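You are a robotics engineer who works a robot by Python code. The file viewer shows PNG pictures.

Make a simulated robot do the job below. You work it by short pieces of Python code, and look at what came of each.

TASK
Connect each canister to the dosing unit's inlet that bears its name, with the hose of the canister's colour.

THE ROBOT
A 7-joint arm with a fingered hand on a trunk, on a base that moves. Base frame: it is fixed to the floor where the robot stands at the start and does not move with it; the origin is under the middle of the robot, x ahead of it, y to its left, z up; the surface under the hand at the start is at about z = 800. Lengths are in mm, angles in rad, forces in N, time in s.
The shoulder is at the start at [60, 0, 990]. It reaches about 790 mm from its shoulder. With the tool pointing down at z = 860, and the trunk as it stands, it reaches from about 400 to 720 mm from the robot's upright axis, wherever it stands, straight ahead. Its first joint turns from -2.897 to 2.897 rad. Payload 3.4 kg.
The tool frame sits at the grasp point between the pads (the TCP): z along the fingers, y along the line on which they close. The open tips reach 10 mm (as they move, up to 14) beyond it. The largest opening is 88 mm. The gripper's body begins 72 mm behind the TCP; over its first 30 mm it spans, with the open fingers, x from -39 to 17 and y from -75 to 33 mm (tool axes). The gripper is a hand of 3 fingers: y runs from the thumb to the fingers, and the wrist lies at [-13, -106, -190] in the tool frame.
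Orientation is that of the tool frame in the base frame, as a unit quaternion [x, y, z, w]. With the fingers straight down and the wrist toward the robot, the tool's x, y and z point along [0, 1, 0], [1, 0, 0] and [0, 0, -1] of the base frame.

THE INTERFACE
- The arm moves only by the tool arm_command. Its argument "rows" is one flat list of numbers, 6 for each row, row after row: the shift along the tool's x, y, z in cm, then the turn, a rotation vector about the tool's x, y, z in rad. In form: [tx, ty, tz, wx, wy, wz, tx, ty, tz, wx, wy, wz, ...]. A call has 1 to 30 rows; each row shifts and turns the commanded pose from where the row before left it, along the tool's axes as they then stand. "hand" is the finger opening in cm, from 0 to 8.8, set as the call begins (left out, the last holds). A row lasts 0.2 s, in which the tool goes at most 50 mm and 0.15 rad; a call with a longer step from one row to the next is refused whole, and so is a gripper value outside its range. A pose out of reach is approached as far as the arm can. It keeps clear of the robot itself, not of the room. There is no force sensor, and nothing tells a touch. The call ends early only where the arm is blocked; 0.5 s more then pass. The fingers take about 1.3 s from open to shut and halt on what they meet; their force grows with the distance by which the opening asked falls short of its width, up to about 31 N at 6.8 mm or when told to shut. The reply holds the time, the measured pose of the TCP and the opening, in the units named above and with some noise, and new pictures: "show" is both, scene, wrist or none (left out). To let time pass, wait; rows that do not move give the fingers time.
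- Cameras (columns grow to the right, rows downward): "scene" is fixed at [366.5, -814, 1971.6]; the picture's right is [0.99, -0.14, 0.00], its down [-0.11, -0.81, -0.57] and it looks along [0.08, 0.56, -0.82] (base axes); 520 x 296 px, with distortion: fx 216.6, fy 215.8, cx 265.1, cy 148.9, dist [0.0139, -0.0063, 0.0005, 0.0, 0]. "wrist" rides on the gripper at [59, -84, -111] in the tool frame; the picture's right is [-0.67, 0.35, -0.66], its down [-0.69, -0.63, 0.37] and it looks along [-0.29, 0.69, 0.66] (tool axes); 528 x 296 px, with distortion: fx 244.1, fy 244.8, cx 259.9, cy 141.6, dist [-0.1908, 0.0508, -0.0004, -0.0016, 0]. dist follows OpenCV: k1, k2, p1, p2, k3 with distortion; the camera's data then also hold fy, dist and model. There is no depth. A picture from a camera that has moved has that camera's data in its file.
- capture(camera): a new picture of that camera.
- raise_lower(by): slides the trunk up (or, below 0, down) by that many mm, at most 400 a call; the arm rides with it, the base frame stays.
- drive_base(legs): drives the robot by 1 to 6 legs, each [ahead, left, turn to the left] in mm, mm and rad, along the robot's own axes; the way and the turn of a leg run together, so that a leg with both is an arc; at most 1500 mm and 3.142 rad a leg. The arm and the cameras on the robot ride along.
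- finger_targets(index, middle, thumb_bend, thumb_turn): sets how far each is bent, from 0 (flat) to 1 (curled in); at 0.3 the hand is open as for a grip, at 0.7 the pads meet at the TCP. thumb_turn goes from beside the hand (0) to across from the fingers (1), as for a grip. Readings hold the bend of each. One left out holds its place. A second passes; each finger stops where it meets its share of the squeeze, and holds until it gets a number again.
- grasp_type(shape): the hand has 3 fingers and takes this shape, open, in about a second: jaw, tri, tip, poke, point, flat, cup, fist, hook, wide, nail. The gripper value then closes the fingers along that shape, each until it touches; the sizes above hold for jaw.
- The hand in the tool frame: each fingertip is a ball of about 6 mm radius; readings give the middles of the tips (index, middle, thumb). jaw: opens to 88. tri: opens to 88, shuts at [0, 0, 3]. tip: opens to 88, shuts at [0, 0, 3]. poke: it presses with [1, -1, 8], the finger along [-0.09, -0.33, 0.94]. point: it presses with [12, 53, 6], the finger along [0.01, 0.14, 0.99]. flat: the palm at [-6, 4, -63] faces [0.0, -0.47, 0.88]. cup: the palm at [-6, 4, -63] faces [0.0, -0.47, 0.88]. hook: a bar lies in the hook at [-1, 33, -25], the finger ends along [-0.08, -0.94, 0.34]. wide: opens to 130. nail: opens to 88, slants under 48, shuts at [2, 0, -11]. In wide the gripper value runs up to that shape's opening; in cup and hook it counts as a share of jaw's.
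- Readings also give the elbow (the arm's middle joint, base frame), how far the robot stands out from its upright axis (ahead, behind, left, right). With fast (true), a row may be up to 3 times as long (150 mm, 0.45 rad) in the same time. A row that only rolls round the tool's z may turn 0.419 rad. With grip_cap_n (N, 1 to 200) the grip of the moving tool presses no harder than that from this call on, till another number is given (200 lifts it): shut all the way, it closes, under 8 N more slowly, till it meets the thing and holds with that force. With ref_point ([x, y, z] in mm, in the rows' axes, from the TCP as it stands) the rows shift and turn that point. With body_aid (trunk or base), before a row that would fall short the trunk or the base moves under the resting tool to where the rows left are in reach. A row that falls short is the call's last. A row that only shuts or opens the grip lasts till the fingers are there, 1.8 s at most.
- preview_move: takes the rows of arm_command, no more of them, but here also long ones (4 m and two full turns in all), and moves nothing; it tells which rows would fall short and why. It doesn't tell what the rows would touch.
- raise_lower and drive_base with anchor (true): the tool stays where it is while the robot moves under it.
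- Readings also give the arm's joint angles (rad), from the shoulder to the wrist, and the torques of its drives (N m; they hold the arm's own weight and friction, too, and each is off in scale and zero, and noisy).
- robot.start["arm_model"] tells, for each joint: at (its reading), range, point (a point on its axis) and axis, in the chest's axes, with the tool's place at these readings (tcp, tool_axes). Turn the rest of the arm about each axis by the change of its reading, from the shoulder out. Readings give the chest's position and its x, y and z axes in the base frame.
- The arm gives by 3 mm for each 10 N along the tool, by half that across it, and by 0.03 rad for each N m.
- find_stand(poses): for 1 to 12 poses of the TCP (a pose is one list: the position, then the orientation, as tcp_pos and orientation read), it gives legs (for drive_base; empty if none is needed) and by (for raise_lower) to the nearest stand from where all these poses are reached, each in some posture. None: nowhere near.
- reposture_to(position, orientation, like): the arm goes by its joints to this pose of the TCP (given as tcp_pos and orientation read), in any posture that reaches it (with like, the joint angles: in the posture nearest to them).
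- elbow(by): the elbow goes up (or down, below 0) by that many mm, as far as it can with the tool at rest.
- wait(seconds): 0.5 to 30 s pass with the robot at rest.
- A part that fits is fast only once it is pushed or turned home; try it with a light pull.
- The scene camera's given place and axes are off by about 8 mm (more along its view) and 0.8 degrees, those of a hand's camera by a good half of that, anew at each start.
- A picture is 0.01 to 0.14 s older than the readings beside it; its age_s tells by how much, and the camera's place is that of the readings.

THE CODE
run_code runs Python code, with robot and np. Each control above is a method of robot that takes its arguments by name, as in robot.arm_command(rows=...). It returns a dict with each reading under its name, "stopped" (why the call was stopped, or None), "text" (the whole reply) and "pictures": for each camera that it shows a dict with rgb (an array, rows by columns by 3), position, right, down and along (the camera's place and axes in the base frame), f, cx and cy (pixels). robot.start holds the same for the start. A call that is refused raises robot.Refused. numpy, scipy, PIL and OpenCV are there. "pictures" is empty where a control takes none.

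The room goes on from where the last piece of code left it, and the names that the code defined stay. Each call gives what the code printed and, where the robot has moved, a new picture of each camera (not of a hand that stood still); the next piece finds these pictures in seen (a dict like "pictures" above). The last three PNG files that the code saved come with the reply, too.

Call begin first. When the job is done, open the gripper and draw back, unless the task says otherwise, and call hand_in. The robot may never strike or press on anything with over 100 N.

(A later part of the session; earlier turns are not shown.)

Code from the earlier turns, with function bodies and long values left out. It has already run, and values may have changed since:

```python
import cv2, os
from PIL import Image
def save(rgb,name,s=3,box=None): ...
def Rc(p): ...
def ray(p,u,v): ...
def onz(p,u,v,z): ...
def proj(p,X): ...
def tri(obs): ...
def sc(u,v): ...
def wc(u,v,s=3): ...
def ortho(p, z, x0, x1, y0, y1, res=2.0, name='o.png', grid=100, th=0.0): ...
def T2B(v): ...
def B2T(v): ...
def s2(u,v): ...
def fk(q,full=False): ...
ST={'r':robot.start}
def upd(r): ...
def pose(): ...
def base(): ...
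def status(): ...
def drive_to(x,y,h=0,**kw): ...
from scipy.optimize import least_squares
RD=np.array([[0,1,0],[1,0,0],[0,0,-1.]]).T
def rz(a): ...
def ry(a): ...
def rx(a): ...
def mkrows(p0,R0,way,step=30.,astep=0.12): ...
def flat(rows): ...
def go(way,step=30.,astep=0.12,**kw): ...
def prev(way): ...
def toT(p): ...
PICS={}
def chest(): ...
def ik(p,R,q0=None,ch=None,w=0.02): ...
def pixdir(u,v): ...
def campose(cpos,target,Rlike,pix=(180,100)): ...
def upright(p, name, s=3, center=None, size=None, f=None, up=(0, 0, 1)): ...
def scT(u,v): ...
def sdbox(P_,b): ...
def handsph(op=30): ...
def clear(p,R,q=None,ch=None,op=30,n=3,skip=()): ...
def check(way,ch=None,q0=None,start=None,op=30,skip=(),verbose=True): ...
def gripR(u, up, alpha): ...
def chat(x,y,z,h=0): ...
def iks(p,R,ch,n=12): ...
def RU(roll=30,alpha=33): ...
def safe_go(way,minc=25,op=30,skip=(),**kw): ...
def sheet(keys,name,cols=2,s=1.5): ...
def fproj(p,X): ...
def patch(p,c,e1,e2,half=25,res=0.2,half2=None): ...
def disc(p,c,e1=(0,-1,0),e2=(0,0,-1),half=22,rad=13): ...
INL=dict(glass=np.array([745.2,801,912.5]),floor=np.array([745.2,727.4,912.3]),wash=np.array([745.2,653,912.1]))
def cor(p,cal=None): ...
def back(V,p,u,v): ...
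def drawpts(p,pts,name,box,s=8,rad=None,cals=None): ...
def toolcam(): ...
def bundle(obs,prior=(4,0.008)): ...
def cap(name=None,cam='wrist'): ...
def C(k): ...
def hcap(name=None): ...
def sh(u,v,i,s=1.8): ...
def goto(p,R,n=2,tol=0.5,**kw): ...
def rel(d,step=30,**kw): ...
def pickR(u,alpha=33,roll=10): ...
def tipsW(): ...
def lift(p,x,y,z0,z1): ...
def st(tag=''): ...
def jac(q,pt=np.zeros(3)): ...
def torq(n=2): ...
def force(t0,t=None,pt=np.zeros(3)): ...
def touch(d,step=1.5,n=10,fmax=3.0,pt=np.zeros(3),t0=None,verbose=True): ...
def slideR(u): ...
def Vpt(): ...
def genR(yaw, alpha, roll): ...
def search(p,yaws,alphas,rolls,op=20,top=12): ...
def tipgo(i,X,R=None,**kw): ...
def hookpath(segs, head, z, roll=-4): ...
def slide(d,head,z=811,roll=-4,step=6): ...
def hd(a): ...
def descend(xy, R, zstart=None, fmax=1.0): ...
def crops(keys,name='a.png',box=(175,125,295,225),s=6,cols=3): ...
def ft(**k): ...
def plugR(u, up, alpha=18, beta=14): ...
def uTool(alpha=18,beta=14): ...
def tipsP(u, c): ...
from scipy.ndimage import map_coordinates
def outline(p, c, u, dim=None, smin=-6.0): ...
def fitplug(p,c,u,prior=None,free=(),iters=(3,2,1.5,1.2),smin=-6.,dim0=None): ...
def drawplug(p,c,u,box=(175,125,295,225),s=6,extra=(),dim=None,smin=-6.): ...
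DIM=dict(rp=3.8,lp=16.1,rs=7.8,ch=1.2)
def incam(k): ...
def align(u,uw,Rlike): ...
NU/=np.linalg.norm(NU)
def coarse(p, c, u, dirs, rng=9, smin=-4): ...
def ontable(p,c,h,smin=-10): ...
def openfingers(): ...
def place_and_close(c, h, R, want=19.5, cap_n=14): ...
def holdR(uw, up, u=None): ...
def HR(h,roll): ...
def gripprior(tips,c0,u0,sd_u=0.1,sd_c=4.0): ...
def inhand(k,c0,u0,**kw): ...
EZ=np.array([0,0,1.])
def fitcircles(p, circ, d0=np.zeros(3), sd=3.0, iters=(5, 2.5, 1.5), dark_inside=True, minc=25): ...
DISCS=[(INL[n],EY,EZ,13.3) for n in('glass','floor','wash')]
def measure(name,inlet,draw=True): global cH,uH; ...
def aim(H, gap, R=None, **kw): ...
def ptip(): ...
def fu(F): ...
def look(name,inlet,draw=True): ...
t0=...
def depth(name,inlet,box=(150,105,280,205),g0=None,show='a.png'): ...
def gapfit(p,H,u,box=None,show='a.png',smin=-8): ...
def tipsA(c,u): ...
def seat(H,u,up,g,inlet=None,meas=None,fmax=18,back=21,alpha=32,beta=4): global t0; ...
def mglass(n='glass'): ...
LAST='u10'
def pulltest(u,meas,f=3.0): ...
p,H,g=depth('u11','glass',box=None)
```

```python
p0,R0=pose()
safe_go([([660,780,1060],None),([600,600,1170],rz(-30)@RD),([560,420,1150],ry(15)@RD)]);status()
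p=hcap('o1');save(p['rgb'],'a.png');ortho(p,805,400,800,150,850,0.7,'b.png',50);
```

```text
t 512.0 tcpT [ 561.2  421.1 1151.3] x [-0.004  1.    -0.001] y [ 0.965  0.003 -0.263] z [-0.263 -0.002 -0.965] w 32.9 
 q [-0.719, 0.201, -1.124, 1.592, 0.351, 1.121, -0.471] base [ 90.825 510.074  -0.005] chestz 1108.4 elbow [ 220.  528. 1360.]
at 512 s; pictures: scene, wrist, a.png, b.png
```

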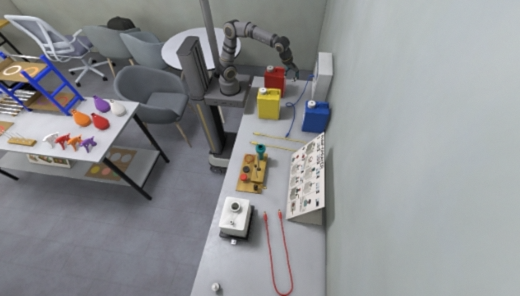

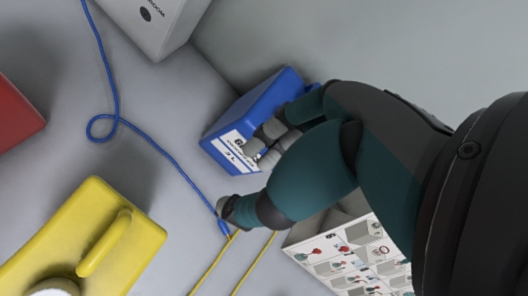

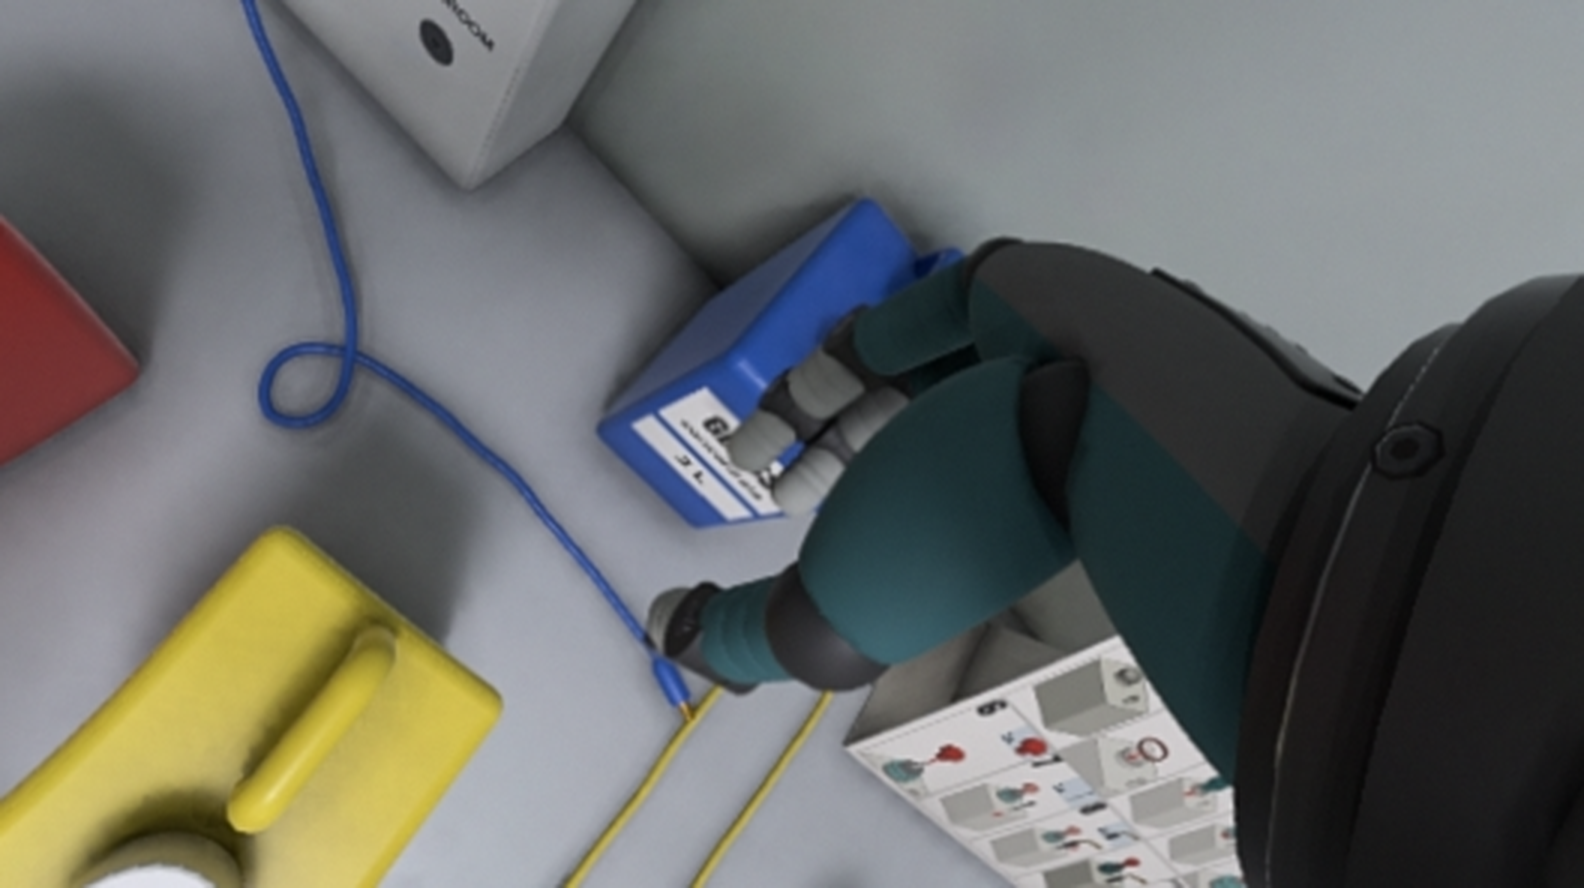

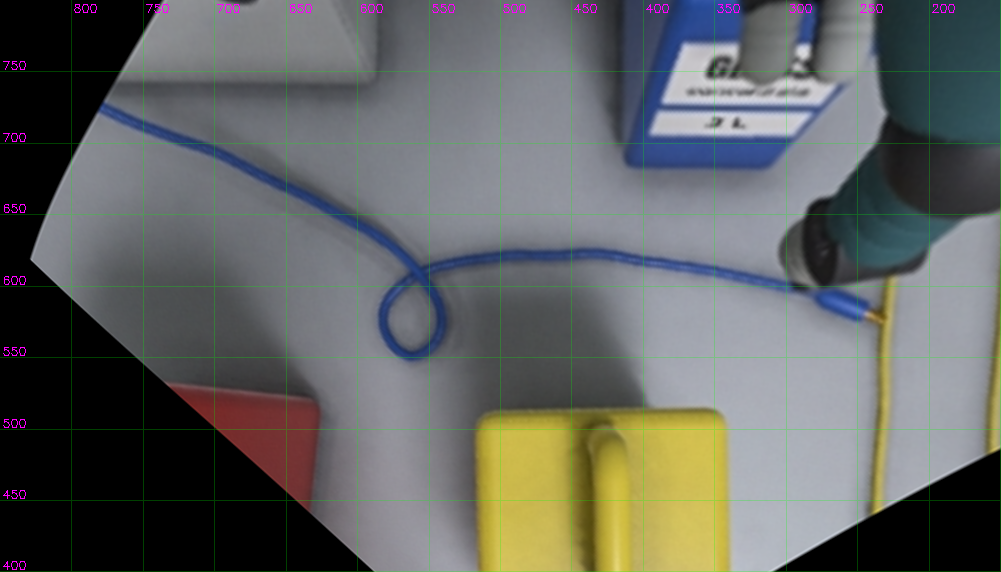

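```python
Rb=genR(67,8,0);Rref=Rb
safe_go([([570,300,1050],Rb),([570,235,870],Rb)],hand=3.0);status()
p=hcap('o2');sh0,h=ontable(p,[582,247],247);ortho(p,807.7,540,640,200,320,0.15,'b.png',10);
```

```text
t 515.6 tcpT [565.8 234.9 870.8] x [0.387 0.912 0.138] y [ 0.921 -0.391  0.001] z [ 0.055  0.127 -0.99 ] w 30.2 
 q [0.216, 0.81, -0.607, 1.81, 1.738, 0.613, -1.616] base [ 90.825 510.074  -0.005] chestz 1108.7 elbow [ 351.  445. 1268.]
shoulder [577.5 250.4 807.7] heading 245.5 rms 0.31
at 516 s; pictures: scene, wrist, b.png
```

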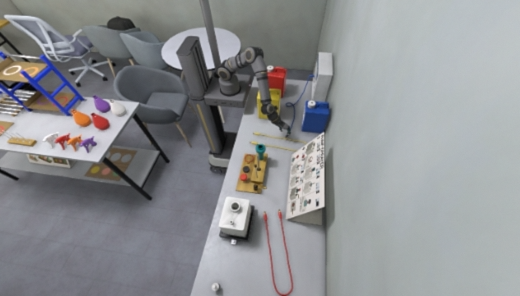

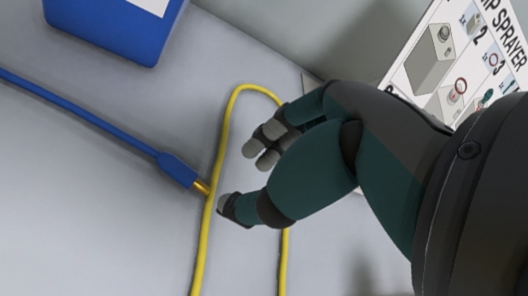

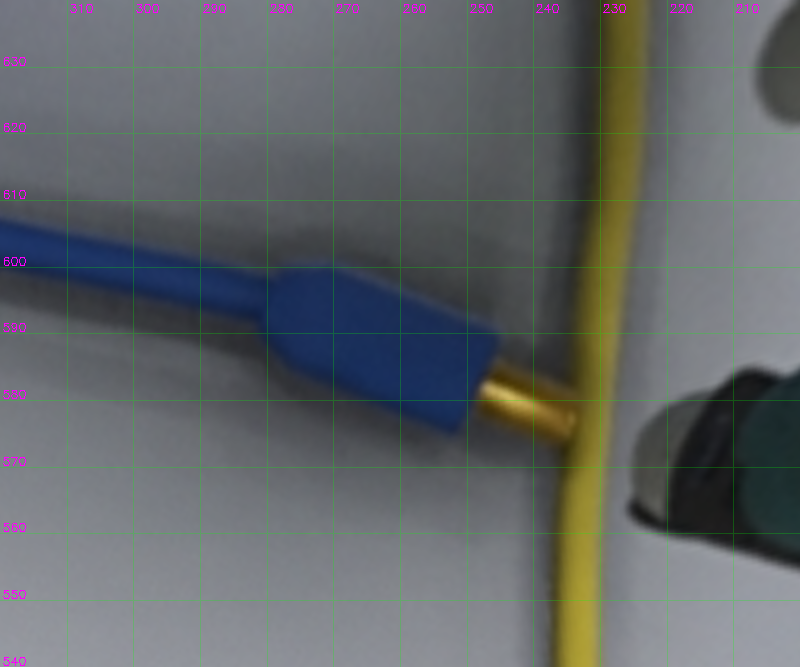

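```python
def coarse(p,c,u,dirs,rng=9,smin=-4):
    img=cv2.GaussianBlur(p['rgb'].astype(np.float32),(0,0),0.6);ch=(img.max(2)-img.min(2))/(img.max(2)+20);ch=np.minimum(ch,0.45)
    v=p['position']-c;e=np.cross(u,v);e/=np.linalg.norm(e)
    I=[c+u*s+e*t for s in np.arange(1,14.6,1.5) for t in(-2.5,0,2.5)]+[c+u*s+e*t for s in np.linspace(-1.5,smin-2,4) for t in(-6.3,-4.5,4.5,6.3)]
    O=[c+u*s+e*t for s in np.arange(3.5,17,1.5) for t in(-5.3,5.3,-7,7)]+[c+u*s+e*t for s in np.linspace(0,smin,4) for t in(-9.5,9.5)]+[c+u*s+e*t for s in(18.5,20) for t in(-2.5,0,2.5)]
    I,O=np.array(I),np.array(O);best=(-9,None)
    for a in np.arange(-rng,rng+.1,.5):
        for b in np.arange(-rng,rng+.1,.5):
            d=a*dirs[0]+b*dirs[1];f=lambda X:map_coordinates(ch,fproj(p,X+d).T[::-1],order=1).mean()
            s_=f(I)-f(O)
            if s_>best[0]: best=(s_,d)
    return c+best[1]
sh0,h=ontable(p,[582,247],247)
def bpick(sh0,h,alpha=8):
    global t0,Rref
    Rb=genR(h-180,alpha,0);Rref=Rb
    t0=descend(sh0[:2]-hd(h)[:2]*15.5,Rb);rel([0,0,0.7]);print(tipsP(hd(h),sh0))
    r=upd(robot.arm_command(rows=[0]*18,hand=0,grip_cap_n=15));print(r['width'],r['fingertips'])
    rel([0,0,14],step=5);print(ST['r']['width'],ST['r']['fingertips'])
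def bdrop():
    a=tipsW()[:,2].min();rel([0,0,810-a],step=6);print(tipsW(),ST['r']['width'])
    upd(robot.arm_command(rows=[0]*18,hand=2.6,grip_cap_n=200));rel([0,0,25],step=8)
bpick(np.array([582.5,248.5,807.7]),248)
way=[([560,285,830],genR(35,10,-12)),([530,300,830],genR(0,10,-24))]
check(way,op=15,skip=('table',));go(way,step=8,astep=0.07);bdrop()
rel([5,-20,45],step=15)
p=hcap('o3');ortho(p,807.7,470,650,240,420,0.25,'b.png',10);
```

```text
shoulder [582.7 248.8 807.7] heading 248.9 rms 0.31
0 [588.7 263.  814. ] F [ 0.1  0.  -0.2] w 30.2 tipz [811.7 810.1 811.3]
1 [588.7 263.1 813.7] F [ 0.   0.  -0.1] w 30.2 tipz [811.4 809.8 811. ]
2 [589.3 264.5 812. ] F [ 0.1  0.1 -0.3] w 30.2 tipz [809.7 808.1 809.3]
3 [587.9 263.8 811. ] F [ 0.5 -0.2  0.2] w 29.9 tipz [808.7 806.7 808.3]
4 [589.5 264.3 811.4] F [-0.  -0.9  2.8] w 29.7 tipz [809.2 807.5 808.7]
[[-22.8 -21.1 809.5]
 [ -8.8 -20.5 807.8]
 [-17.9  21.  809. ]]
11.8 [[4.3, 11.2, 2.7], [-9.5, 11.9, 4.0], [0.5, -12.1, 2.7]]
10.8 [[4.3, 11.2, 2.7], [-10.5, 12.4, 2.5], [0.5, -12.1, 2.7]]
  -> [560. 285. 830.] ikerr 0.0 q [-0.02  0.86 -0.64  1.88  1.45  0.33 -0.66] worst (24, 'yel', 'cam')
  -> [530. 300. 830.] ikerr 0.0 q [-0.28  0.99 -0.93  1.91  1.2   0.59  0.32] worst (11, 'yeltop', 'fore')
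[[534.186 291.758 812.982]
 [521.177 292.124 810.693]
 [530.447 313.309 821.866]] 11.4
at 543 s; pictures: scene, wrist, b.png
```

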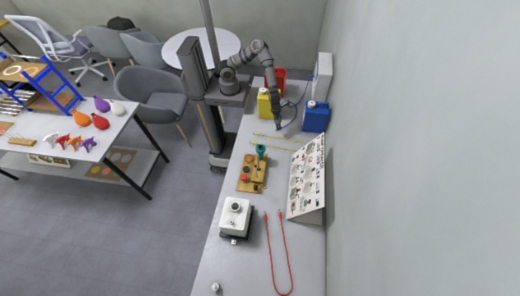

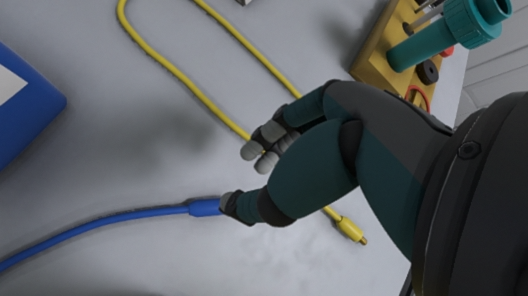

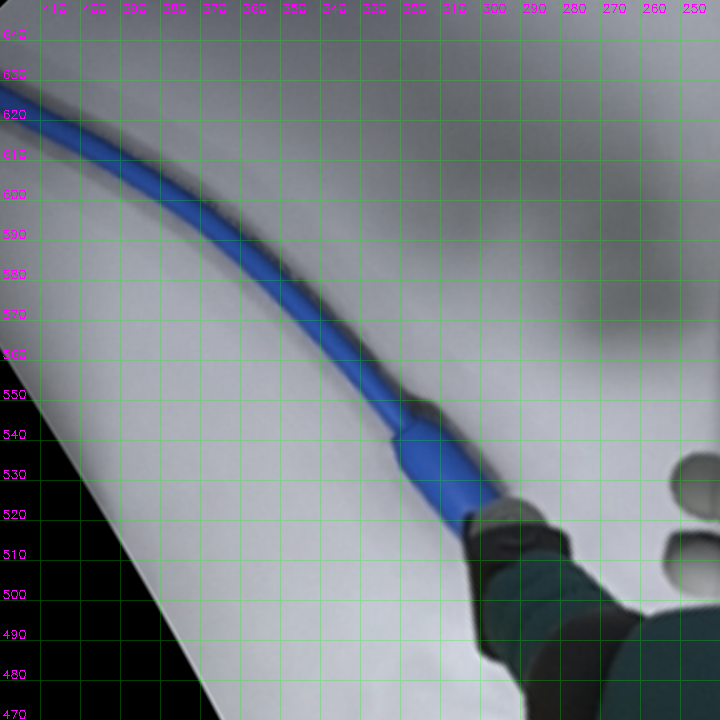

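```python
safe_go([([520,260,1000],genR(60,5,0)),([500,300,1120],RD)]);status()
R=plugR(hd(215),[0,0,1],16,14);pp=np.array([532,309,811.])
cH,uH=np.array([15.5,8.5,13]),np.array([.85,.24,.47]);uH/=np.linalg.norm(uH)
CAP=dict(blue=np.array([717.4,362,1026]),yel=np.array([403,444,1026.]),red=np.array([415.3,692.2,1026]))
for ch in [chat(90,510,1110),chat(90,350,1110),chat(90,250,1110),chat(90,150,1110)]:
    q,e=ik(pp,R,[.5,1.2,0,1.1,.5,1.6,-2.2],ch);print(ch[0],q.round(2),round(e,1),clear(pp,R,q,ch,skip=('table',)))
    for uph in(180,210):
        Rc_=holdR([0,0,-1],hd(uph));pc=CAP['blue']-Rc_@cH
        q,e=ik(pc,Rc_,[0,.5,0,1.5,0,0.3,-1.5],ch);print('   cap',uph,q.round(2),round(e,1),clear(pc,Rc_,q,ch,op=14))
```

```text
t 546.1 tcpT [ 500.   298.6 1119.5] x [-0.003  1.     0.   ] y [1.    0.003 0.   ] z [ 0.  0. -1.] w 25.1 
 q [-0.119, -0.054, -0.834, 1.918, 0.52, 0.824, -1.004] base [ 90.921 510.102  -0.005] chestz 1110.0 elbow [ 162.  485. 1368.]
[  90.  510. 1110.] [ 0.4   1.66 -0.2   0.26  0.18  1.99 -2.79] 0.0 [(-42, 'yeltop', 'upper'), (-17, 'blue', 'fore'), (-13, 'yel', 'fore')]
   cap 180 [ 1.13  0.92  0.95  1.36  0.38  0.81 -2.99] 0.0 [(-2, 'bluetop', 'fi'), (37, 'blue', 'fi'), (136, 'yeltop', 'body2')]
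   cap 210 [ 0.69  1.51  1.98  0.24 -0.91  1.77 -2.99] 4.2 [(4, 'bluetop', 'fi'), (37, 'blue', 'fi'), (44, 'yeltop', 'upper')]
[  90.  350. 1110.] [ 0.16  1.25  0.03  1.03  0.16  1.6  -2.52] 0.0 [(-17, 'blue', 'fore'), (15, 'bluetop', 'fore'), (38, 'yel', 'kn')]
   cap 180 [ 1.11  0.95  1.27  1.71 -0.08  0.38 -2.5 ] 0.0 [(-2, 'bluetop', 'fi'), (37, 'blue', 'fi'), (136, 'yeltop', 'body2')]
   cap 210 [ 0.87  1.09  1.1   1.18  0.12  1.1  -2.99] 0.0 [(4, 'bluetop', 'fi'), (37, 'blue', 'fi'), (104, 'card4', 'cam')]
[  90.  250. 1110.] [ 0.    1.23  0.1   1.07  0.22  1.53 -2.36] 0.0 [(-17, 'blue', 'fore'), (15, 'bluetop', 'fore'), (38, 'yel', 'kn')]
   cap 180 [ 0.87  0.86  1.21  1.76 -0.21  0.2  -2.19] 0.0 [(-2, 'bluetop', 'fi'), (37, 'blue', 'fi'), (136, 'yeltop', 'body2')]
   cap 210 [ 0.7   0.97  1.    1.33  0.3   0.89 -2.99] 0.0 [(4, 'bluetop', 'fi'), (37, 'blue', 'fi'), (104, 'card4', 'cam')]
[  90.  150. 1110.] [-0.18  1.31  0.14  0.93  0.31  1.54 -2.19] 0.0 [(-17, 'blue', 'fore'), (15, 'bluetop', 'fore'), (38, 'yel', 'kn')]
   cap 180 [ 0.47  0.73  0.97  1.68 -0.23  0.08 -1.93] 0.0 [(-2, 'bluetop', 'fi'), (37, 'blue', 'fi'), (136, 'yeltop', 'body2')]
   cap 210 [ 0.52  0.99  1.04  1.33  0.21  0.71 -2.83] 0.0 [(4, 'bluetop', 'fi'), (37, 'blue', 'fi'), (104, 'card4', 'cam')]
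at 546 s; pictures: scene, wrist
```

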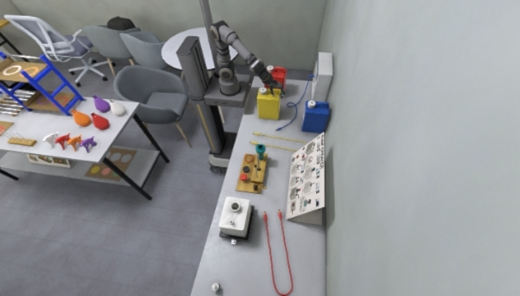

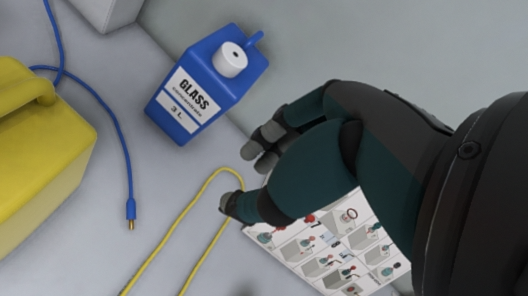

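```python
p=hcap('o4');sh0,h=ontable(p,[516,298],215)
safe_go([([480,420,1200],RD)]);drive_to(85,300);status()
upd(robot.arm_command(rows=[0]*12,hand=7.5))
Rs=genR(h-90,0,-4);Rref=Rs
V0=sh0-hd(h)*44
way=[(np.r_[V0[:2],900]-Rs@Vpt(),Rs),(np.r_[V0[:2],840]-Rs@Vpt(),Rs)];check(way,op=76);go(way)
p=hcap('o5');sh0,h=ontable(p,sh0,h);ortho(p,807.7,480,600,250,370,0.2,'b.png',10);
```

```text
shoulder [516.1 297.6 807.7] heading 218.7 rms 0.24
t 550.1 tcpT [ 475.4  216.4 1202.4] x [-0.006  1.     0.   ] y [1.    0.006 0.   ] z [ 0.  0. -1.] w 25.1 
 q [-0.112, -0.419, -0.384, 1.967, 0.028, 0.944, -0.305] base [ 89.634 302.861  -0.003] chestz 1109.3 elbow [  72.  281. 1364.]
  -> [516. 300. 907.] ikerr 0.0 q [-0.3   0.38 -0.56  2.23  1.37  0.64 -2.04] worst (57, 'yel', 'kn')
  -> [516. 300. 847.] ikerr 0.0 q [-0.23  0.6  -0.48  2.21  1.67  0.66 -2.33] worst (53, 'table', 'fi')
shoulder [516.7 297.9 807.7] heading 218.6 rms 0.37
at 555 s; pictures: scene, wrist, b.png
```

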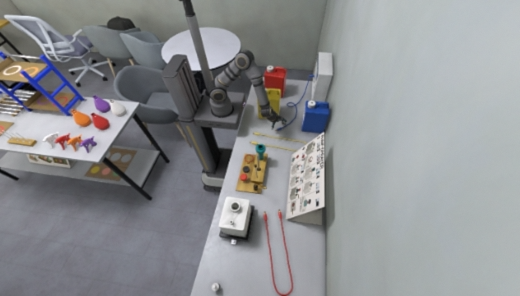

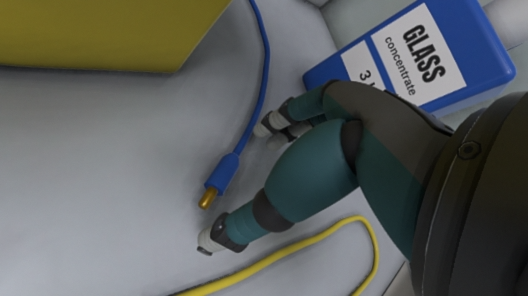

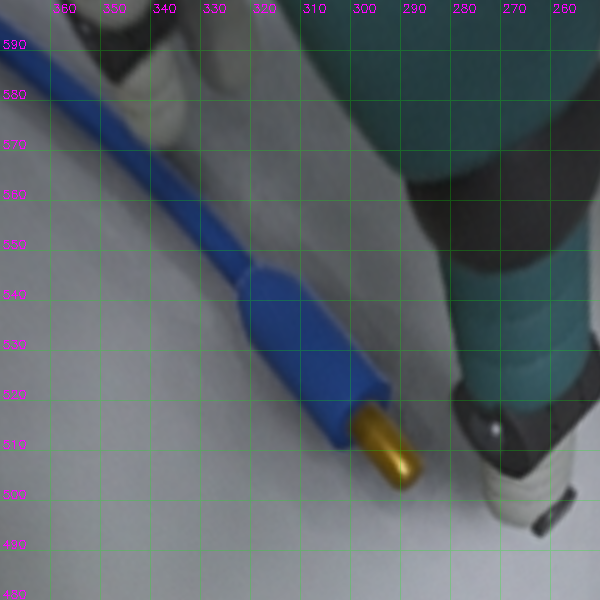

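```python
def hookdown(xy):
    global t0
    tipgo(3,[xy[0],xy[1],821],step=10);a=tipsW()[:2].mean(0);rel([xy[0]-a[0],xy[1]-a[1],815-a[2]])
    t0=touch([0,0,-1],1.2,8,1.0);rel([0,0,0.8]);return tipsW()[:2,2].mean()
z=hookdown([551.5,325.3])
slide([-12,-8],218,z,step=4);slide([-35,-8],212,z,step=5);print(force(t0));slide([-36,-4],208,z,step=5);print(force(t0))
cap('o6');rel([4,2,2]);rel([0,0,50],step=15)
p=hcap('o7');ortho(p,807.7,400,560,250,410,0.2,'b.png',10);
```

```text
0 [517.6 300.7 821.4] F [ 0.1  0.  -0.1] w 76.3 tipz [814.3 815.4 821.4]
1 [518.4 301.8 820.4] F [ 0.4  0.  -0.1] w 76.2 tipz [813.4 814.4 820.4]
2 [518.4 299.8 819. ] F [0.3 0.2 0.2] w 76.0 tipz [812.2 813.  819. ]
3 [518.3 300.6 817.6] F [ 0.5  0.2 -0.4] w 76.0 tipz [810.8 811.6 817.6]
4 [518.4 299.9 815. ] F [ 0.  -0.1  0.5] w 76.3 tipz [808.3 809.4 815. ]
5 [518.5 299.4 815. ] F [ 0.7  0.3 -0.3] w 76.1 tipz [808.4 809.3 815. ]
6 [518.2 301.1 814.6] F [ 0.8 -0.3  1.7] w 75.9 tipz [807.5 808.2 814.7]
(59, 'yel', 'fi')
(62, 'yel', 'fi')
[ 0.833 -0.87   1.689]
(66, 'yel', 'fi')
[ 2.882 -1.132  1.986]
at 584 s; pictures: scene, wrist, b.png
```

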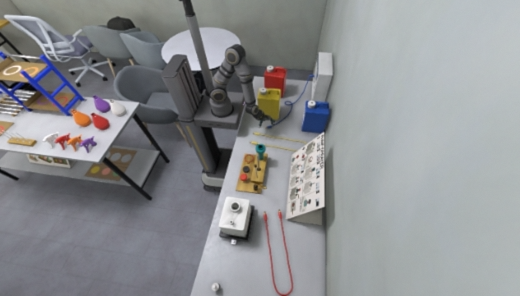

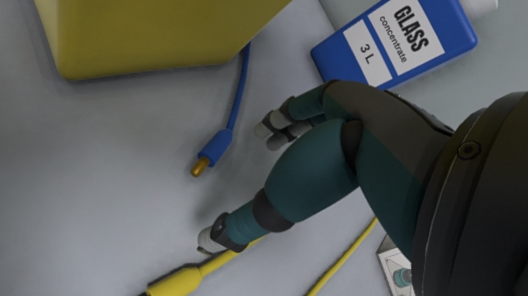

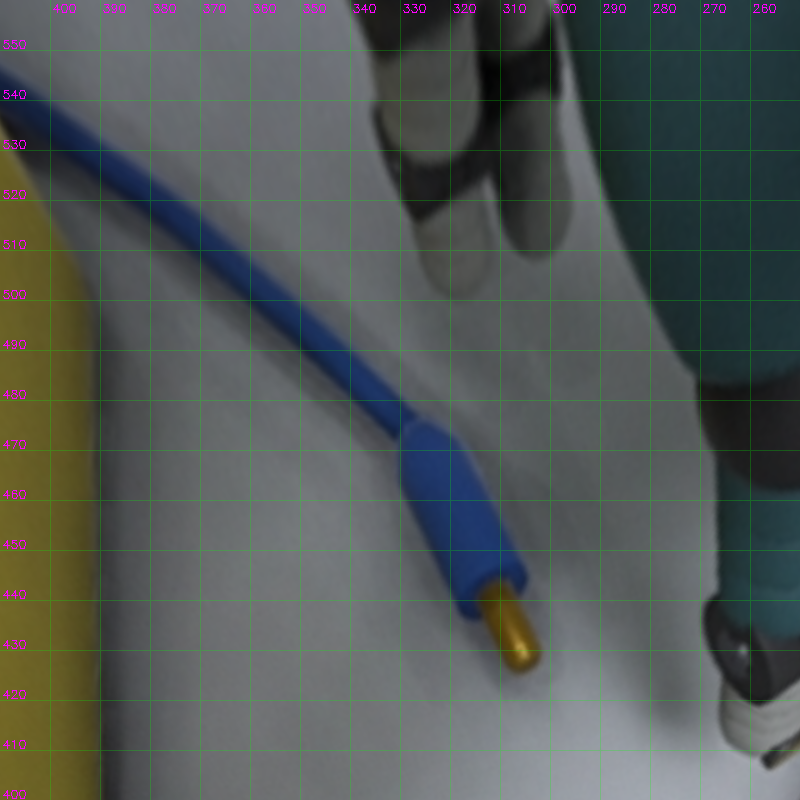

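```python
sh0,h=ontable(C('o7'),[442,312],207)
def apick(sh0,h,via=(),want=19.0,minc=12):
    global t0,Rref
    R=plugR(hd(h),[0,0,1],16,14);Rref=R;xy=sh0[:2]-hd(h)[:2]*want
    way=list(via)+[(np.r_[xy,880],R),(np.r_[xy,835],R)]
    res=check(way+[(np.r_[xy,811],R)],op=30,skip=('table',))
    if min(r[1] for r in res)[0]<minc or max(r[0] for r in res)>2: print('NOT GOING');return None
    go(way,step=25);openfingers()
    t0=descend(xy,R,fmax=0.6)
    return place_and_close(sh0,h,R,want)
def place_and_close(c,h,R,want=19.5,cap_n=14):
    for i in range(3):
        p=cap('pk');c,h=ontable(p,c,h,smin=-6);p0,R0=p['tcp'];e=(c-p0)@hd(h)-want;l=(c-p0)@hd(h+90)
        print('along err',round(e,1),'side',round(l,1),'tcp z',p0[2].round(1))
        if abs(e)<1.2 and abs(l)<2.5: break
        rel([0,0,2.5]);rel(hd(h)*e+hd(h+90)*l);touch([0,0,-1],0.8,6,0.7,verbose=False)
    print(tipsP(hd(h),c))
    ft(index=0.59,middle=0.62,thumb_bend=0.62)
    upd(robot.arm_command(rows=[0]*6,grip_cap_n=cap_n))
    ft(index=0.69,middle=0.73,thumb_bend=0.73);upd(robot.wait(seconds=1));p=cap('g0');c,h=ontable(p,c,h,smin=-4);p0,R0=p['tcp'];c0=R0.T@(c-p0);u0=R0.T@hd(h)
    rel([0,0,12],step=4);cap('g1');a=inhand('g1',c0,u0);upd(robot.wait(seconds=3));cap('g2');a=inhand('g2',*a);print(ST['r']['fingertips'],ST['r']['width'])
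    Image.fromarray(np.hstack([drawplug(incam('g0'),c0,u0,smin=-4),drawplug(incam('g2'),*a,smin=-4)])).save('a.png');return a
res_=apick(sh0,h,via=[([450,300,900],genR(170,10,0))])
if res_: cH,uH=res_
```

```text
shoulder [441.7 311.6 807.7] heading 205.7 rms 0.21
  -> [450. 300. 900.] ikerr 0.0 q [-0.26  0.58 -0.66  2.08  1.03  1.23 -2.41] worst (43, 'yel', 'fi')
  -> [459. 320. 880.] ikerr 0.0 q [-0.32  0.87 -0.51  1.64  0.65  1.53 -2.66] worst (24, 'yel', 'body2')
  -> [459. 320. 835.] ikerr 0.0 q [-0.29  0.99 -0.48  1.6   0.69  1.46 -2.69] worst (24, 'yel', 'body2')
  -> [459. 320. 811.] ikerr 0.0 q [-0.27  1.06 -0.46  1.57  0.71  1.43 -2.71] worst (24, 'yel', 'body2')
{'index': 0.54, 'middle': 0.57, 'thumb_bend': 0.56, 'thumb_turn': 0.96} -> [0.54, 0.56, 0.54, 0.97] [[4.9, 24.3, 2.8], [-9.1, 22.1, 3.2], [5.1, -22.5, 2.9]] 31.9
0 [457.5 320.  814. ] F [0.  0.1 0. ] w 31.8 tipz [814.2 809.9 811.1]
1 [457.5 320.  814. ] F [0.1 0.1 0.2] w 31.8 tipz [814.2 809.9 811.1]
2 [458.2 319.8 811.6] F [ 0.  0. -0.] w 31.8 tipz [811.8 807.5 808.7]
3 [456.6 320.2 812.4] F [-0.  0. -0.] w 31.8 tipz [812.6 808.3 809.5]
4 [457.9 318.7 811.5] F [-0.6 -0.2  3.9] w 30.9 tipz [811.9 806.1 808.5]
shoulder [442.7 311.6 807.7] heading 205.5 rms 0.3
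along err -0.9 side 0.1 tcp z 812.2
[[ -5.7  22.1 811.9]
 [-19.5  21.8 806.1]
 [-17.5 -22.1 808.5]]
{'index': 0.59, 'middle': 0.62, 'thumb_bend': 0.62} -> [0.59, 0.64, 0.63, 0.98] [[4.9, 18.3, 2.7], [-10.1, 12.8, 3.4], [5.5, -15.3, 2.5]] 18.7
{'index': 0.69, 'middle': 0.73, 'thumb_bend': 0.73} -> [0.6, 0.66, 0.69, 0.98] [[5.9, 15.2, 5.3], [-9.2, 10.3, 3.0], [5.5, -10.2, 3.2]] 10.0
shoulder [443.3 312.4 807.7] heading 200.0 rms 0.31
in hand: shoulder [15.   6.6  9.5] u [0.875 0.369 0.314] tip [29.  12.5 14.5] rms 0.24 fingers s [ -6.3 -23.5 -15.2] d [12.2 11.8 11.9] r 3.75 7.88
in hand: shoulder [15.2  6.2  9.5] u [0.873 0.339 0.351] tip [29.1 11.7 15.1] rms 0.28 fingers s [ -6.7 -23.9 -14.9] d [12.3 11.5 11.9] r 2.96 7.9
[[6.1, 15.4, 4.0], [-9.8, 8.9, 1.0], [6.9, -9.6, 2.8]] 9.9
at 609 s; pictures: scene, wrist, a.png
```

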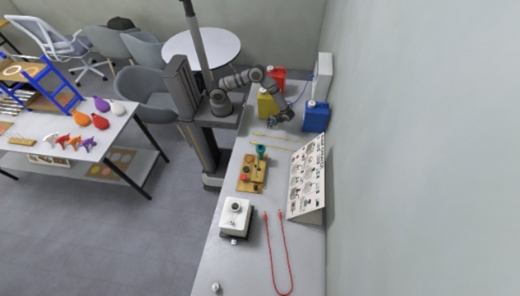

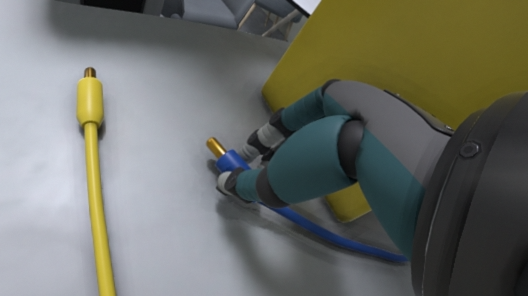

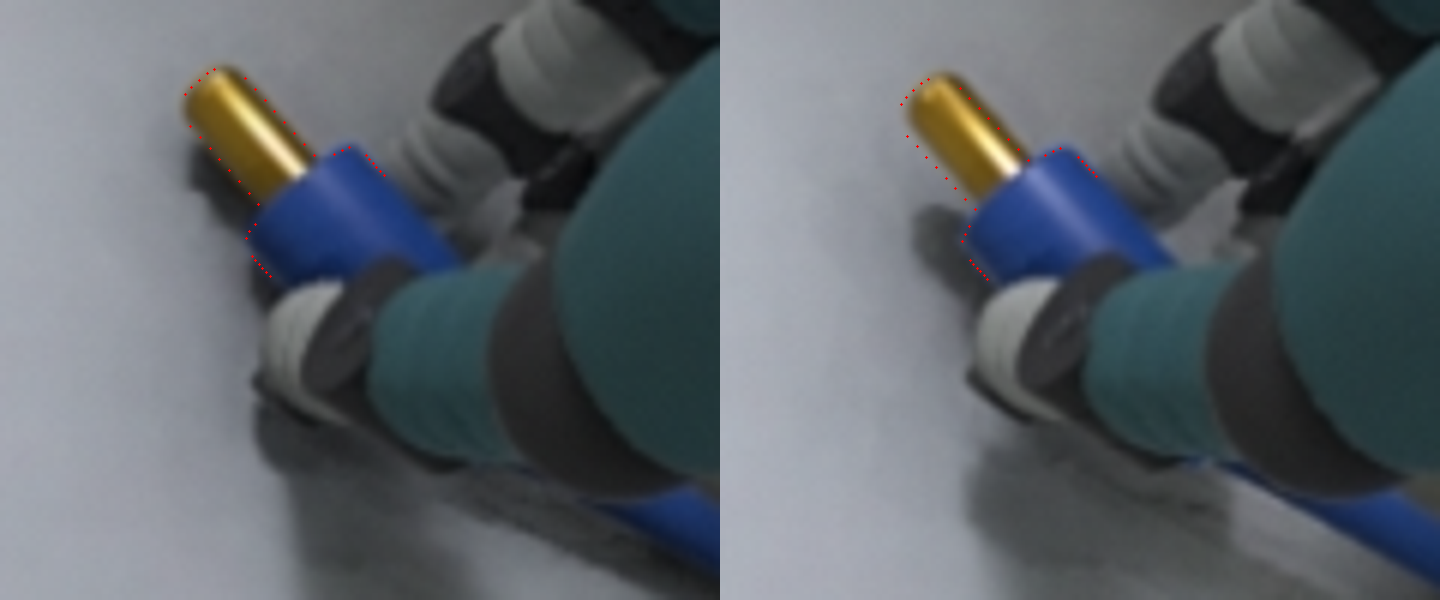

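```python
def fitplug(p,c,u,prior=None,free=(),iters=(3,2,1.5,1.2),smin=-6.,dim0=None):
    img=p['rgb'].astype(float);c=np.array(c,float);u=np.array(u,float);u/=np.linalg.norm(u);dim=dict(dim0 or DIM);dimn=dict(dim)
    for rg in iters:
        a=np.cross(u,[0.3,0.5,0.8]);a/=np.linalg.norm(a);b=np.cross(u,a)
        X,T=outline(p,c,u,dim,smin);uv=fproj(p,X);t=fproj(p,X+T*.5)-uv;n=np.c_[-t[:,1],t[:,0]];n/=np.linalg.norm(n,axis=1)[:,None]
        s_=(X-c)@u;inner=fproj(p,c+np.outer(np.where(np.arange(len(X))>=28,s_-8,s_),u));n*=np.sign(((uv-inner)*n).sum(1))[:,None]
        ds=np.arange(-rg-.5,rg+.51,.125);pts=uv[:,None]+n[:,None]*ds[None,:,None]
        prof=np.stack([map_coordinates(img[...,k],[pts[...,1],pts[...,0]],order=3,mode='nearest') for k in range(3)],-1)
        df=prof[:,8:]-prof[:,:-8];g=np.linalg.norm(df,axis=2);dd=ds[4:-4]
        sat=(prof.max(2)-prof.min(2))/(prof.max(2)+20);ds_=sat[:,:-8]-sat[:,8:]      # colour falls off outward
        sc_=g*np.clip(ds_/0.08,0.05,1)*np.exp(-(dd/(1.8*rg))**2)
        k=sc_.argmax(1);k=np.array([max(0,i-2)+g[j,max(0,i-2):i+3].argmax() for j,i in enumerate(k)]);ii=np.arange(len(k))
        wgt=np.clip(g[ii,k]/25,0,1)*((k>0)&(k<len(dd)-1))*np.clip(ds_[ii,k]/0.05,0.1,1);tg=uv+n*dd[k][:,None]
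        def un(x): 
            d2=dict(dim)
            for i,f in enumerate(free): d2[f]=dim[f]+x[5+i]
            w=u+a*x[3]+b*x[4];return c+x[:3],w/np.linalg.norm(w),d2
        def f(x):
            c2,u2,d2=un(x);r=((fproj(p,outline(p,c2,u2,d2,smin)[0])-tg)*n).sum(1)*wgt/0.3
            return np.r_[r,prior(c2,u2) if prior else [],[(d2[k_]-dimn[k_])/0.12 for k_ in free]]
        s=least_squares(f,np.zeros(5+len(free)),loss='soft_l1',x_scale=[1,1,1,.05,.05]+[1]*len(free))
        c,u,dim=un(s.x)
    return c,u,dim,float(np.sqrt(np.mean(s.fun[:len(tg)]**2))*.3),tg
DIM=dict(rp=3.72,lp=16.1,rs=7.65,ch=1.2)
inhand('u6',np.array([14.4,7.6,13.9]),np.array([.791,.206,.576]));inhand('g1',cH,uH)
cH,uH=inhand('g2',cH,uH)
DN=np.array([0,0,-1.])
Rc_=holdR(DN,hd(170))
way=[([490,310,900],HR(185,0)),([590,330,1020],holdR([-1,0,-1],[-1,0,1])),([670,355,1100],Rc_),(CAP['blue']+[0,0,25+16]-Rc_@cH,Rc_)]
check(way,op=14);prev(way)
```

```text
in hand: shoulder [14.3  7.6 14. ] u [0.79  0.209 0.576] tip [27.  11.  23.2] rms 0.12 fingers s [-10.  -23.5 -16.4] d [11.6 13.4 12.6] r 3.76 7.65
in hand: shoulder [15.1  6.7  9.2] u [0.857 0.366 0.363] tip [28.8 12.6 15. ] rms 0.14 fingers s [ -6.4 -23.5 -15.3] d [11.9 11.8 11.9] r 3.74 7.36
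in hand: shoulder [15.   6.6  9.5] u [0.873 0.37  0.318] tip [29.  12.5 14.6] rms 0.24 fingers s [ -6.3 -23.5 -15.2] d [12.2 11.9 11.9] r 3.74 7.84
  -> [490. 310. 900.] ikerr 0.0 q [-0.17  0.92 -0.47  1.47  0.72  1.66 -2.49] worst (31, 'yel', 'kn')
  -> [ 590.  330. 1020.] ikerr 0.0 q [-0.25  0.41 -0.5   1.73  0.89  1.19 -2.73] worst (30, 'yel', 'kn')
  -> [ 670.  355. 1100.] ikerr 0.0 q [ 1.23  0.54  1.39  2.03  0.67  0.05 -2.99] worst (58, 'bluetop', 'fi')
  -> [ 714.  362. 1086.] ikerr 0.0 q [ 0.93  0.61  1.13  1.85  0.64  0.06 -2.98] worst (27, 'bluetop', 'fi')
every row is in reach
fingertips at the last pose, as now bent (base frame): [[790.0, 156.0, 1076.0], [793.0, 155.0, 1093.0], [781.0, 134.0, 1084.0]]
at 609 s; pictures: scene, wrist
```

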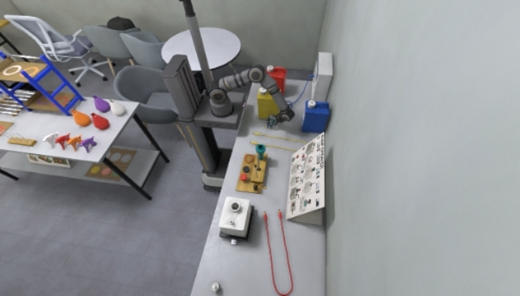

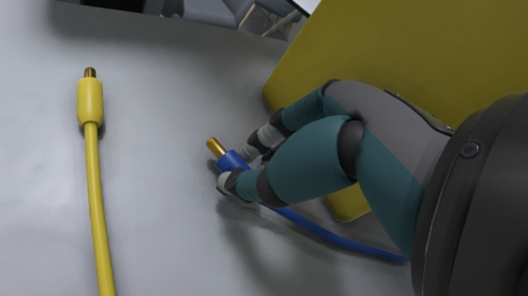

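```python
go(way,step=15,astep=0.08);status()
p=hcap('k1');cH,uH=inhand('k1',cH,uH)
Image.fromarray(drawplug(p,p['tcp'][0]+p['tcp'][1]@cH,p['tcp'][1]@uH,smin=-4,box=(110,50,290,220),extra=[CAP['blue']])).save('a.png')
```

```text
t 616.6 tcpT [ 710.6  361.1 1087.6] x [-0.354 -0.326 -0.876] y [ 0.048  0.93  -0.365] z [ 0.934 -0.171 -0.314] w 9.8 
 q [0.953, 0.613, 1.157, 1.868, 0.668, 0.045, -3.012] base [ 89.605 302.957  -0.003] chestz 1109.4 elbow [ 264.  191. 1313.]
in hand: shoulder [14.9  7.6 11. ] u [0.827 0.406 0.388] tip [28.2 14.1 17.2] rms 0.09 fingers s [ -6.8 -23.8 -16.8] d [11.9 12.1 12. ] r 3.76 7.65
at 618 s; pictures: scene, wrist, a.png
```

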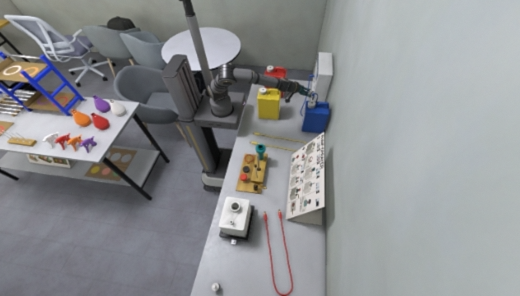

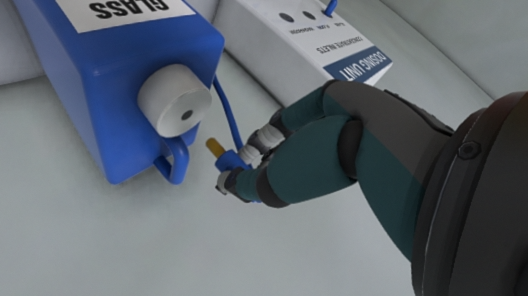

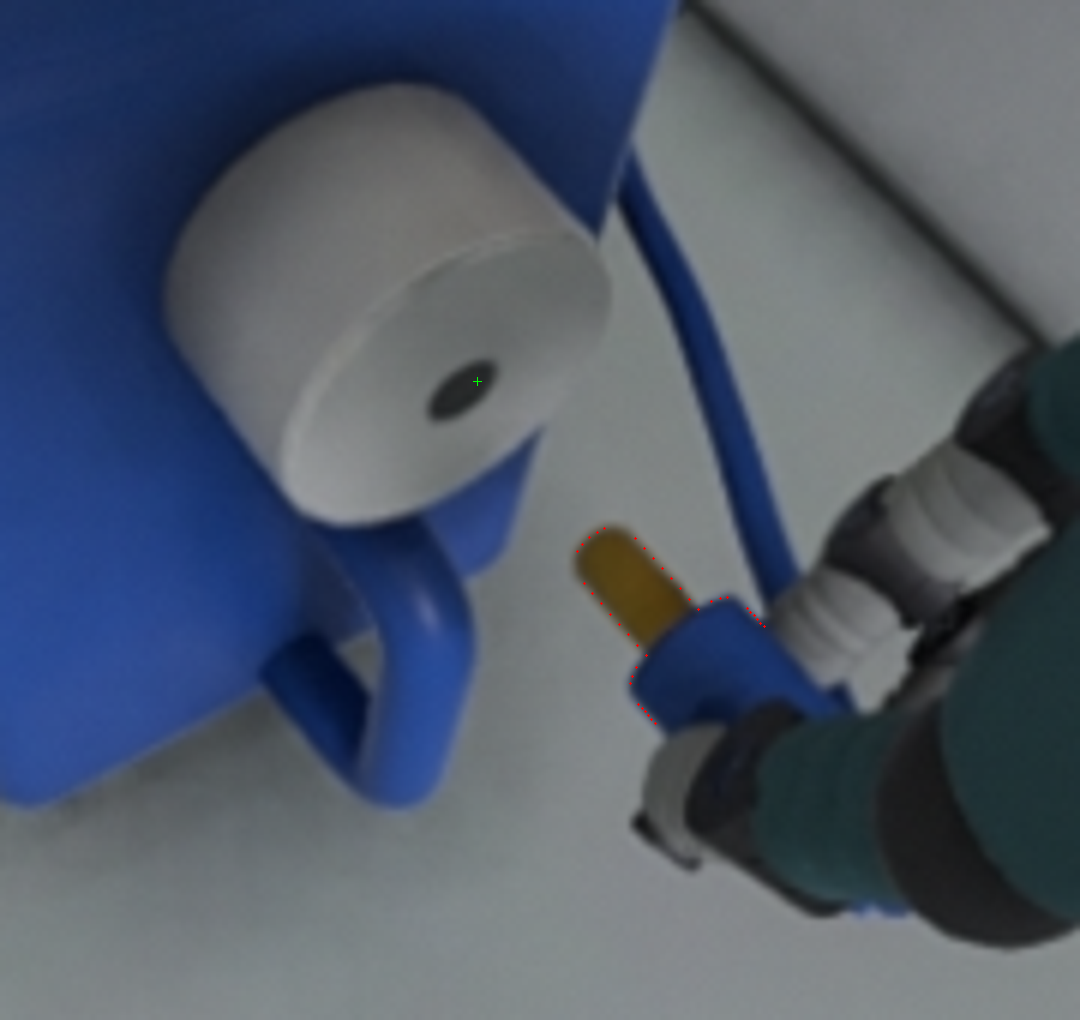

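```python
def holepx(p,X,r=5.0):
    # pixel of the dark hole's middle near X, by a weighted centroid in the cap's plane
    c=np.array(X,float)
    for it,half in enumerate((12,8.5,8)):
        im,G=patch(p,c,(0,-1,0),(-1,0,0),half,0.2);g=im.astype(float).mean(2);ch=im.max(2).astype(float)-im.min(2)
        rr=np.linalg.norm(G-c,axis=2);m=(rr<half)&(ch<28);hi=np.percentile(g[m],75);lo=np.percentile(g[m],2)
        w=np.clip((hi-g)/(hi-lo)*2-0.6,0,1)*m;c=(G*w[...,None]).sum((0,1))/w.sum()
    return fproj(p,c)[0],np.sqrt(w.sum()*.04/np.pi),im
def capsides(p,X,rad=24.0):
    # half angle of the cap's side silhouettes -> (sideways offset, radius at the distance of X)
    v=p['position']-X;v[2]=0;D=np.linalg.norm(v);v/=D;e=np.cross(EZ,v);img=p['rgb'].astype(float);out=[]
    for sg in(1,-1):
        est=[]
        for z in np.linspace(-4,-20,9):
            rs=np.arange(rad-5,rad+5,0.05);a=np.arccos(rs/D);Q=X+np.array([0,0,z])+rs[:,None]*(np.cos(a)[:,None]*v+sg*np.sin(a)[:,None]*e);uv=fproj(p,Q)
            pr=np.stack([map_coordinates(img[...,k],[uv[:,1],uv[:,0]],order=3,mode='nearest') for k in range(3)],-1);g=np.linalg.norm(pr[16:]-pr[:-16],axis=1);est.append((rs[8+g.argmax()],g.max()))
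        est=np.array(est);ok=est[:,1]>0.6*est[:,1].max();out.append(np.median(est[ok,0]))
    return (out[0]-out[1])/2,(out[0]+out[1])/2
ob=[];ims=[]
for k in('m1','o4','k1'):
    uv,r_,im=holepx(C(k),CAP['blue']);ob.append((C(k),*uv));ims.append(im);print(k,uv,r_)
X,res=tri(ob);print(X,res)
for k in('m1','o4','k1'): print(k,capsides(C(k),X))
for col,ks in dict(red=('v1','v2','b5'),yel=('v1','h1','b5')).items():
    ob=[(C(k),*holepx(C(k),CAP[col])[0]) for k in ks];Xc,res=tri(ob);print(col,Xc,res,[np.round(capsides(C(k),Xc),2) for k in ks]);CAP[col]=Xc
Image.fromarray(np.hstack(ims)).resize((243*4,81*4)).save('a.png')
```

```text
m1 [279.099  95.928] 4.179976817429233
o4 [235.266  53.908] 3.920988495399145
k1 [186.626 114.63 ] 4.562747376224082
[ 719.423  361.136 1024.741] [[0.7, -0.0], [-0.4, -0.1], [-0.1, -0.5]]
m1 (np.float64(-1.0000000000000142), np.float64(22.000000000000043))
o4 (np.float64(0.6500000000000092), np.float64(22.850000000000055))
k1 (np.float64(0.287500000000005), np.float64(23.21250000000006))
red [ 415.915  692.561 1024.7  ] [[-0.3, -0.0], [0.5, -0.5], [-0.2, 0.0]] [array([ 0.71, 22.86]), array([-0.18, 23.13]), array([-0.28, 22.58])]
yel [ 395.789  441.973 1028.424] [[1.6, 1.5], [-0.1, 0.7], [4.4, -2.1]] [array([-1.83, 21.28]), array([-0.1 , 21.03]), array([ 2.26, 25.94])]
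at 618 s; pictures: a.png
```

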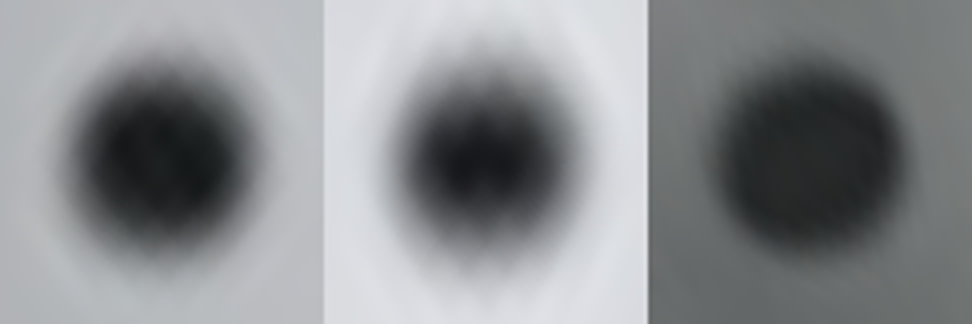

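```python
CAP['blue']=X
def caphole(p,col,seen=True):
    X=CAP[col];uv,r_,_=holepx(p,X);o,d=ray(p,*uv);H=o+d*((X-o)@d);off,rad=capsides(p,H)
    return H,r_,off,rad
def aim(H,gap,U=None,R=None,**kw):
    U=NU if U is None else U
    p0,R0=PICS[LAST]['tcp'];R1=align(uH,U,R0) if R is None else R
    rows=mkrows(p0,R0,[(H-U*gap-R1@ptip(),R1)],kw.pop('step',8),0.06)
    return upd(robot.arm_command(rows=flat(rows),**kw))
def lookcap(name,col,refit=False,draw=True):
    global cH,uH
    p=cap(name)
    if refit: cH,uH=inhand(name,cH,uH)
    H,r_,off,rad=caphole(p,col);p0,R0=p['tcp'];tip=p0+R0@ptip();uw=R0@uH;e=tip-H
    print('hole shift',(H-CAP[col]).round(1),'r %.1f off %.1f rad %.2f'%(r_,off,rad),'| tip-hole',e.round(1),'tilt',np.degrees(uw[:2]).round(1))
    if draw: Image.fromarray(drawplug(p,p0+R0@cH,uw,smin=-4,box=(150,95,280,200),extra=[H,np.r_[tip[:2],H[2]]],s=8)).save('a.png')
    return p,H,e,uw
LAST='k1';H=caphole(C('k1'),'blue')[0]
aim(H,13,DN);upd(robot.wait(seconds=0.5));LAST='k2';p,H,e,uw=lookcap(LAST,'blue',True)
aim(H,6,DN,step=4);upd(robot.wait(seconds=0.5));LAST='k3';p,H,e,uw=lookcap(LAST,'blue');status()
```

```text
in hand: shoulder [15.2  7.5 10.9] u [0.836 0.401 0.374] tip [28.6 14.  16.9] rms 0.13 fingers s [ -7.  -24.1 -16.8] d [11.9 12.1 12. ] r 3.74 7.61
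hole shift [0.  1.4 1.3] r 4.6 off -0.1 rad 23.18 | tip-hole [ 0.2  0.1 11.8] tilt [-1.  -0.6]
hole shift [-0.2  0.9  0.6] r 4.6 off 0.1 rad 23.33 | tip-hole [-0.3  1.1  7.8] tilt [-0.   0.1]
t 624.5 tcpT [ 715.7  363.6 1069.3] x [-0.415 -0.356 -0.837] y [ 0.015  0.917 -0.398] z [ 0.91  -0.178 -0.376] w 9.7 
 q [0.778, 0.559, 0.962, 1.806, 0.541, 0.122, -2.812] base [ 89.605 302.957  -0.003] chestz 1109.8 elbow [ 275.  216. 1321.]
at 625 s; pictures: scene, wrist, a.png
```

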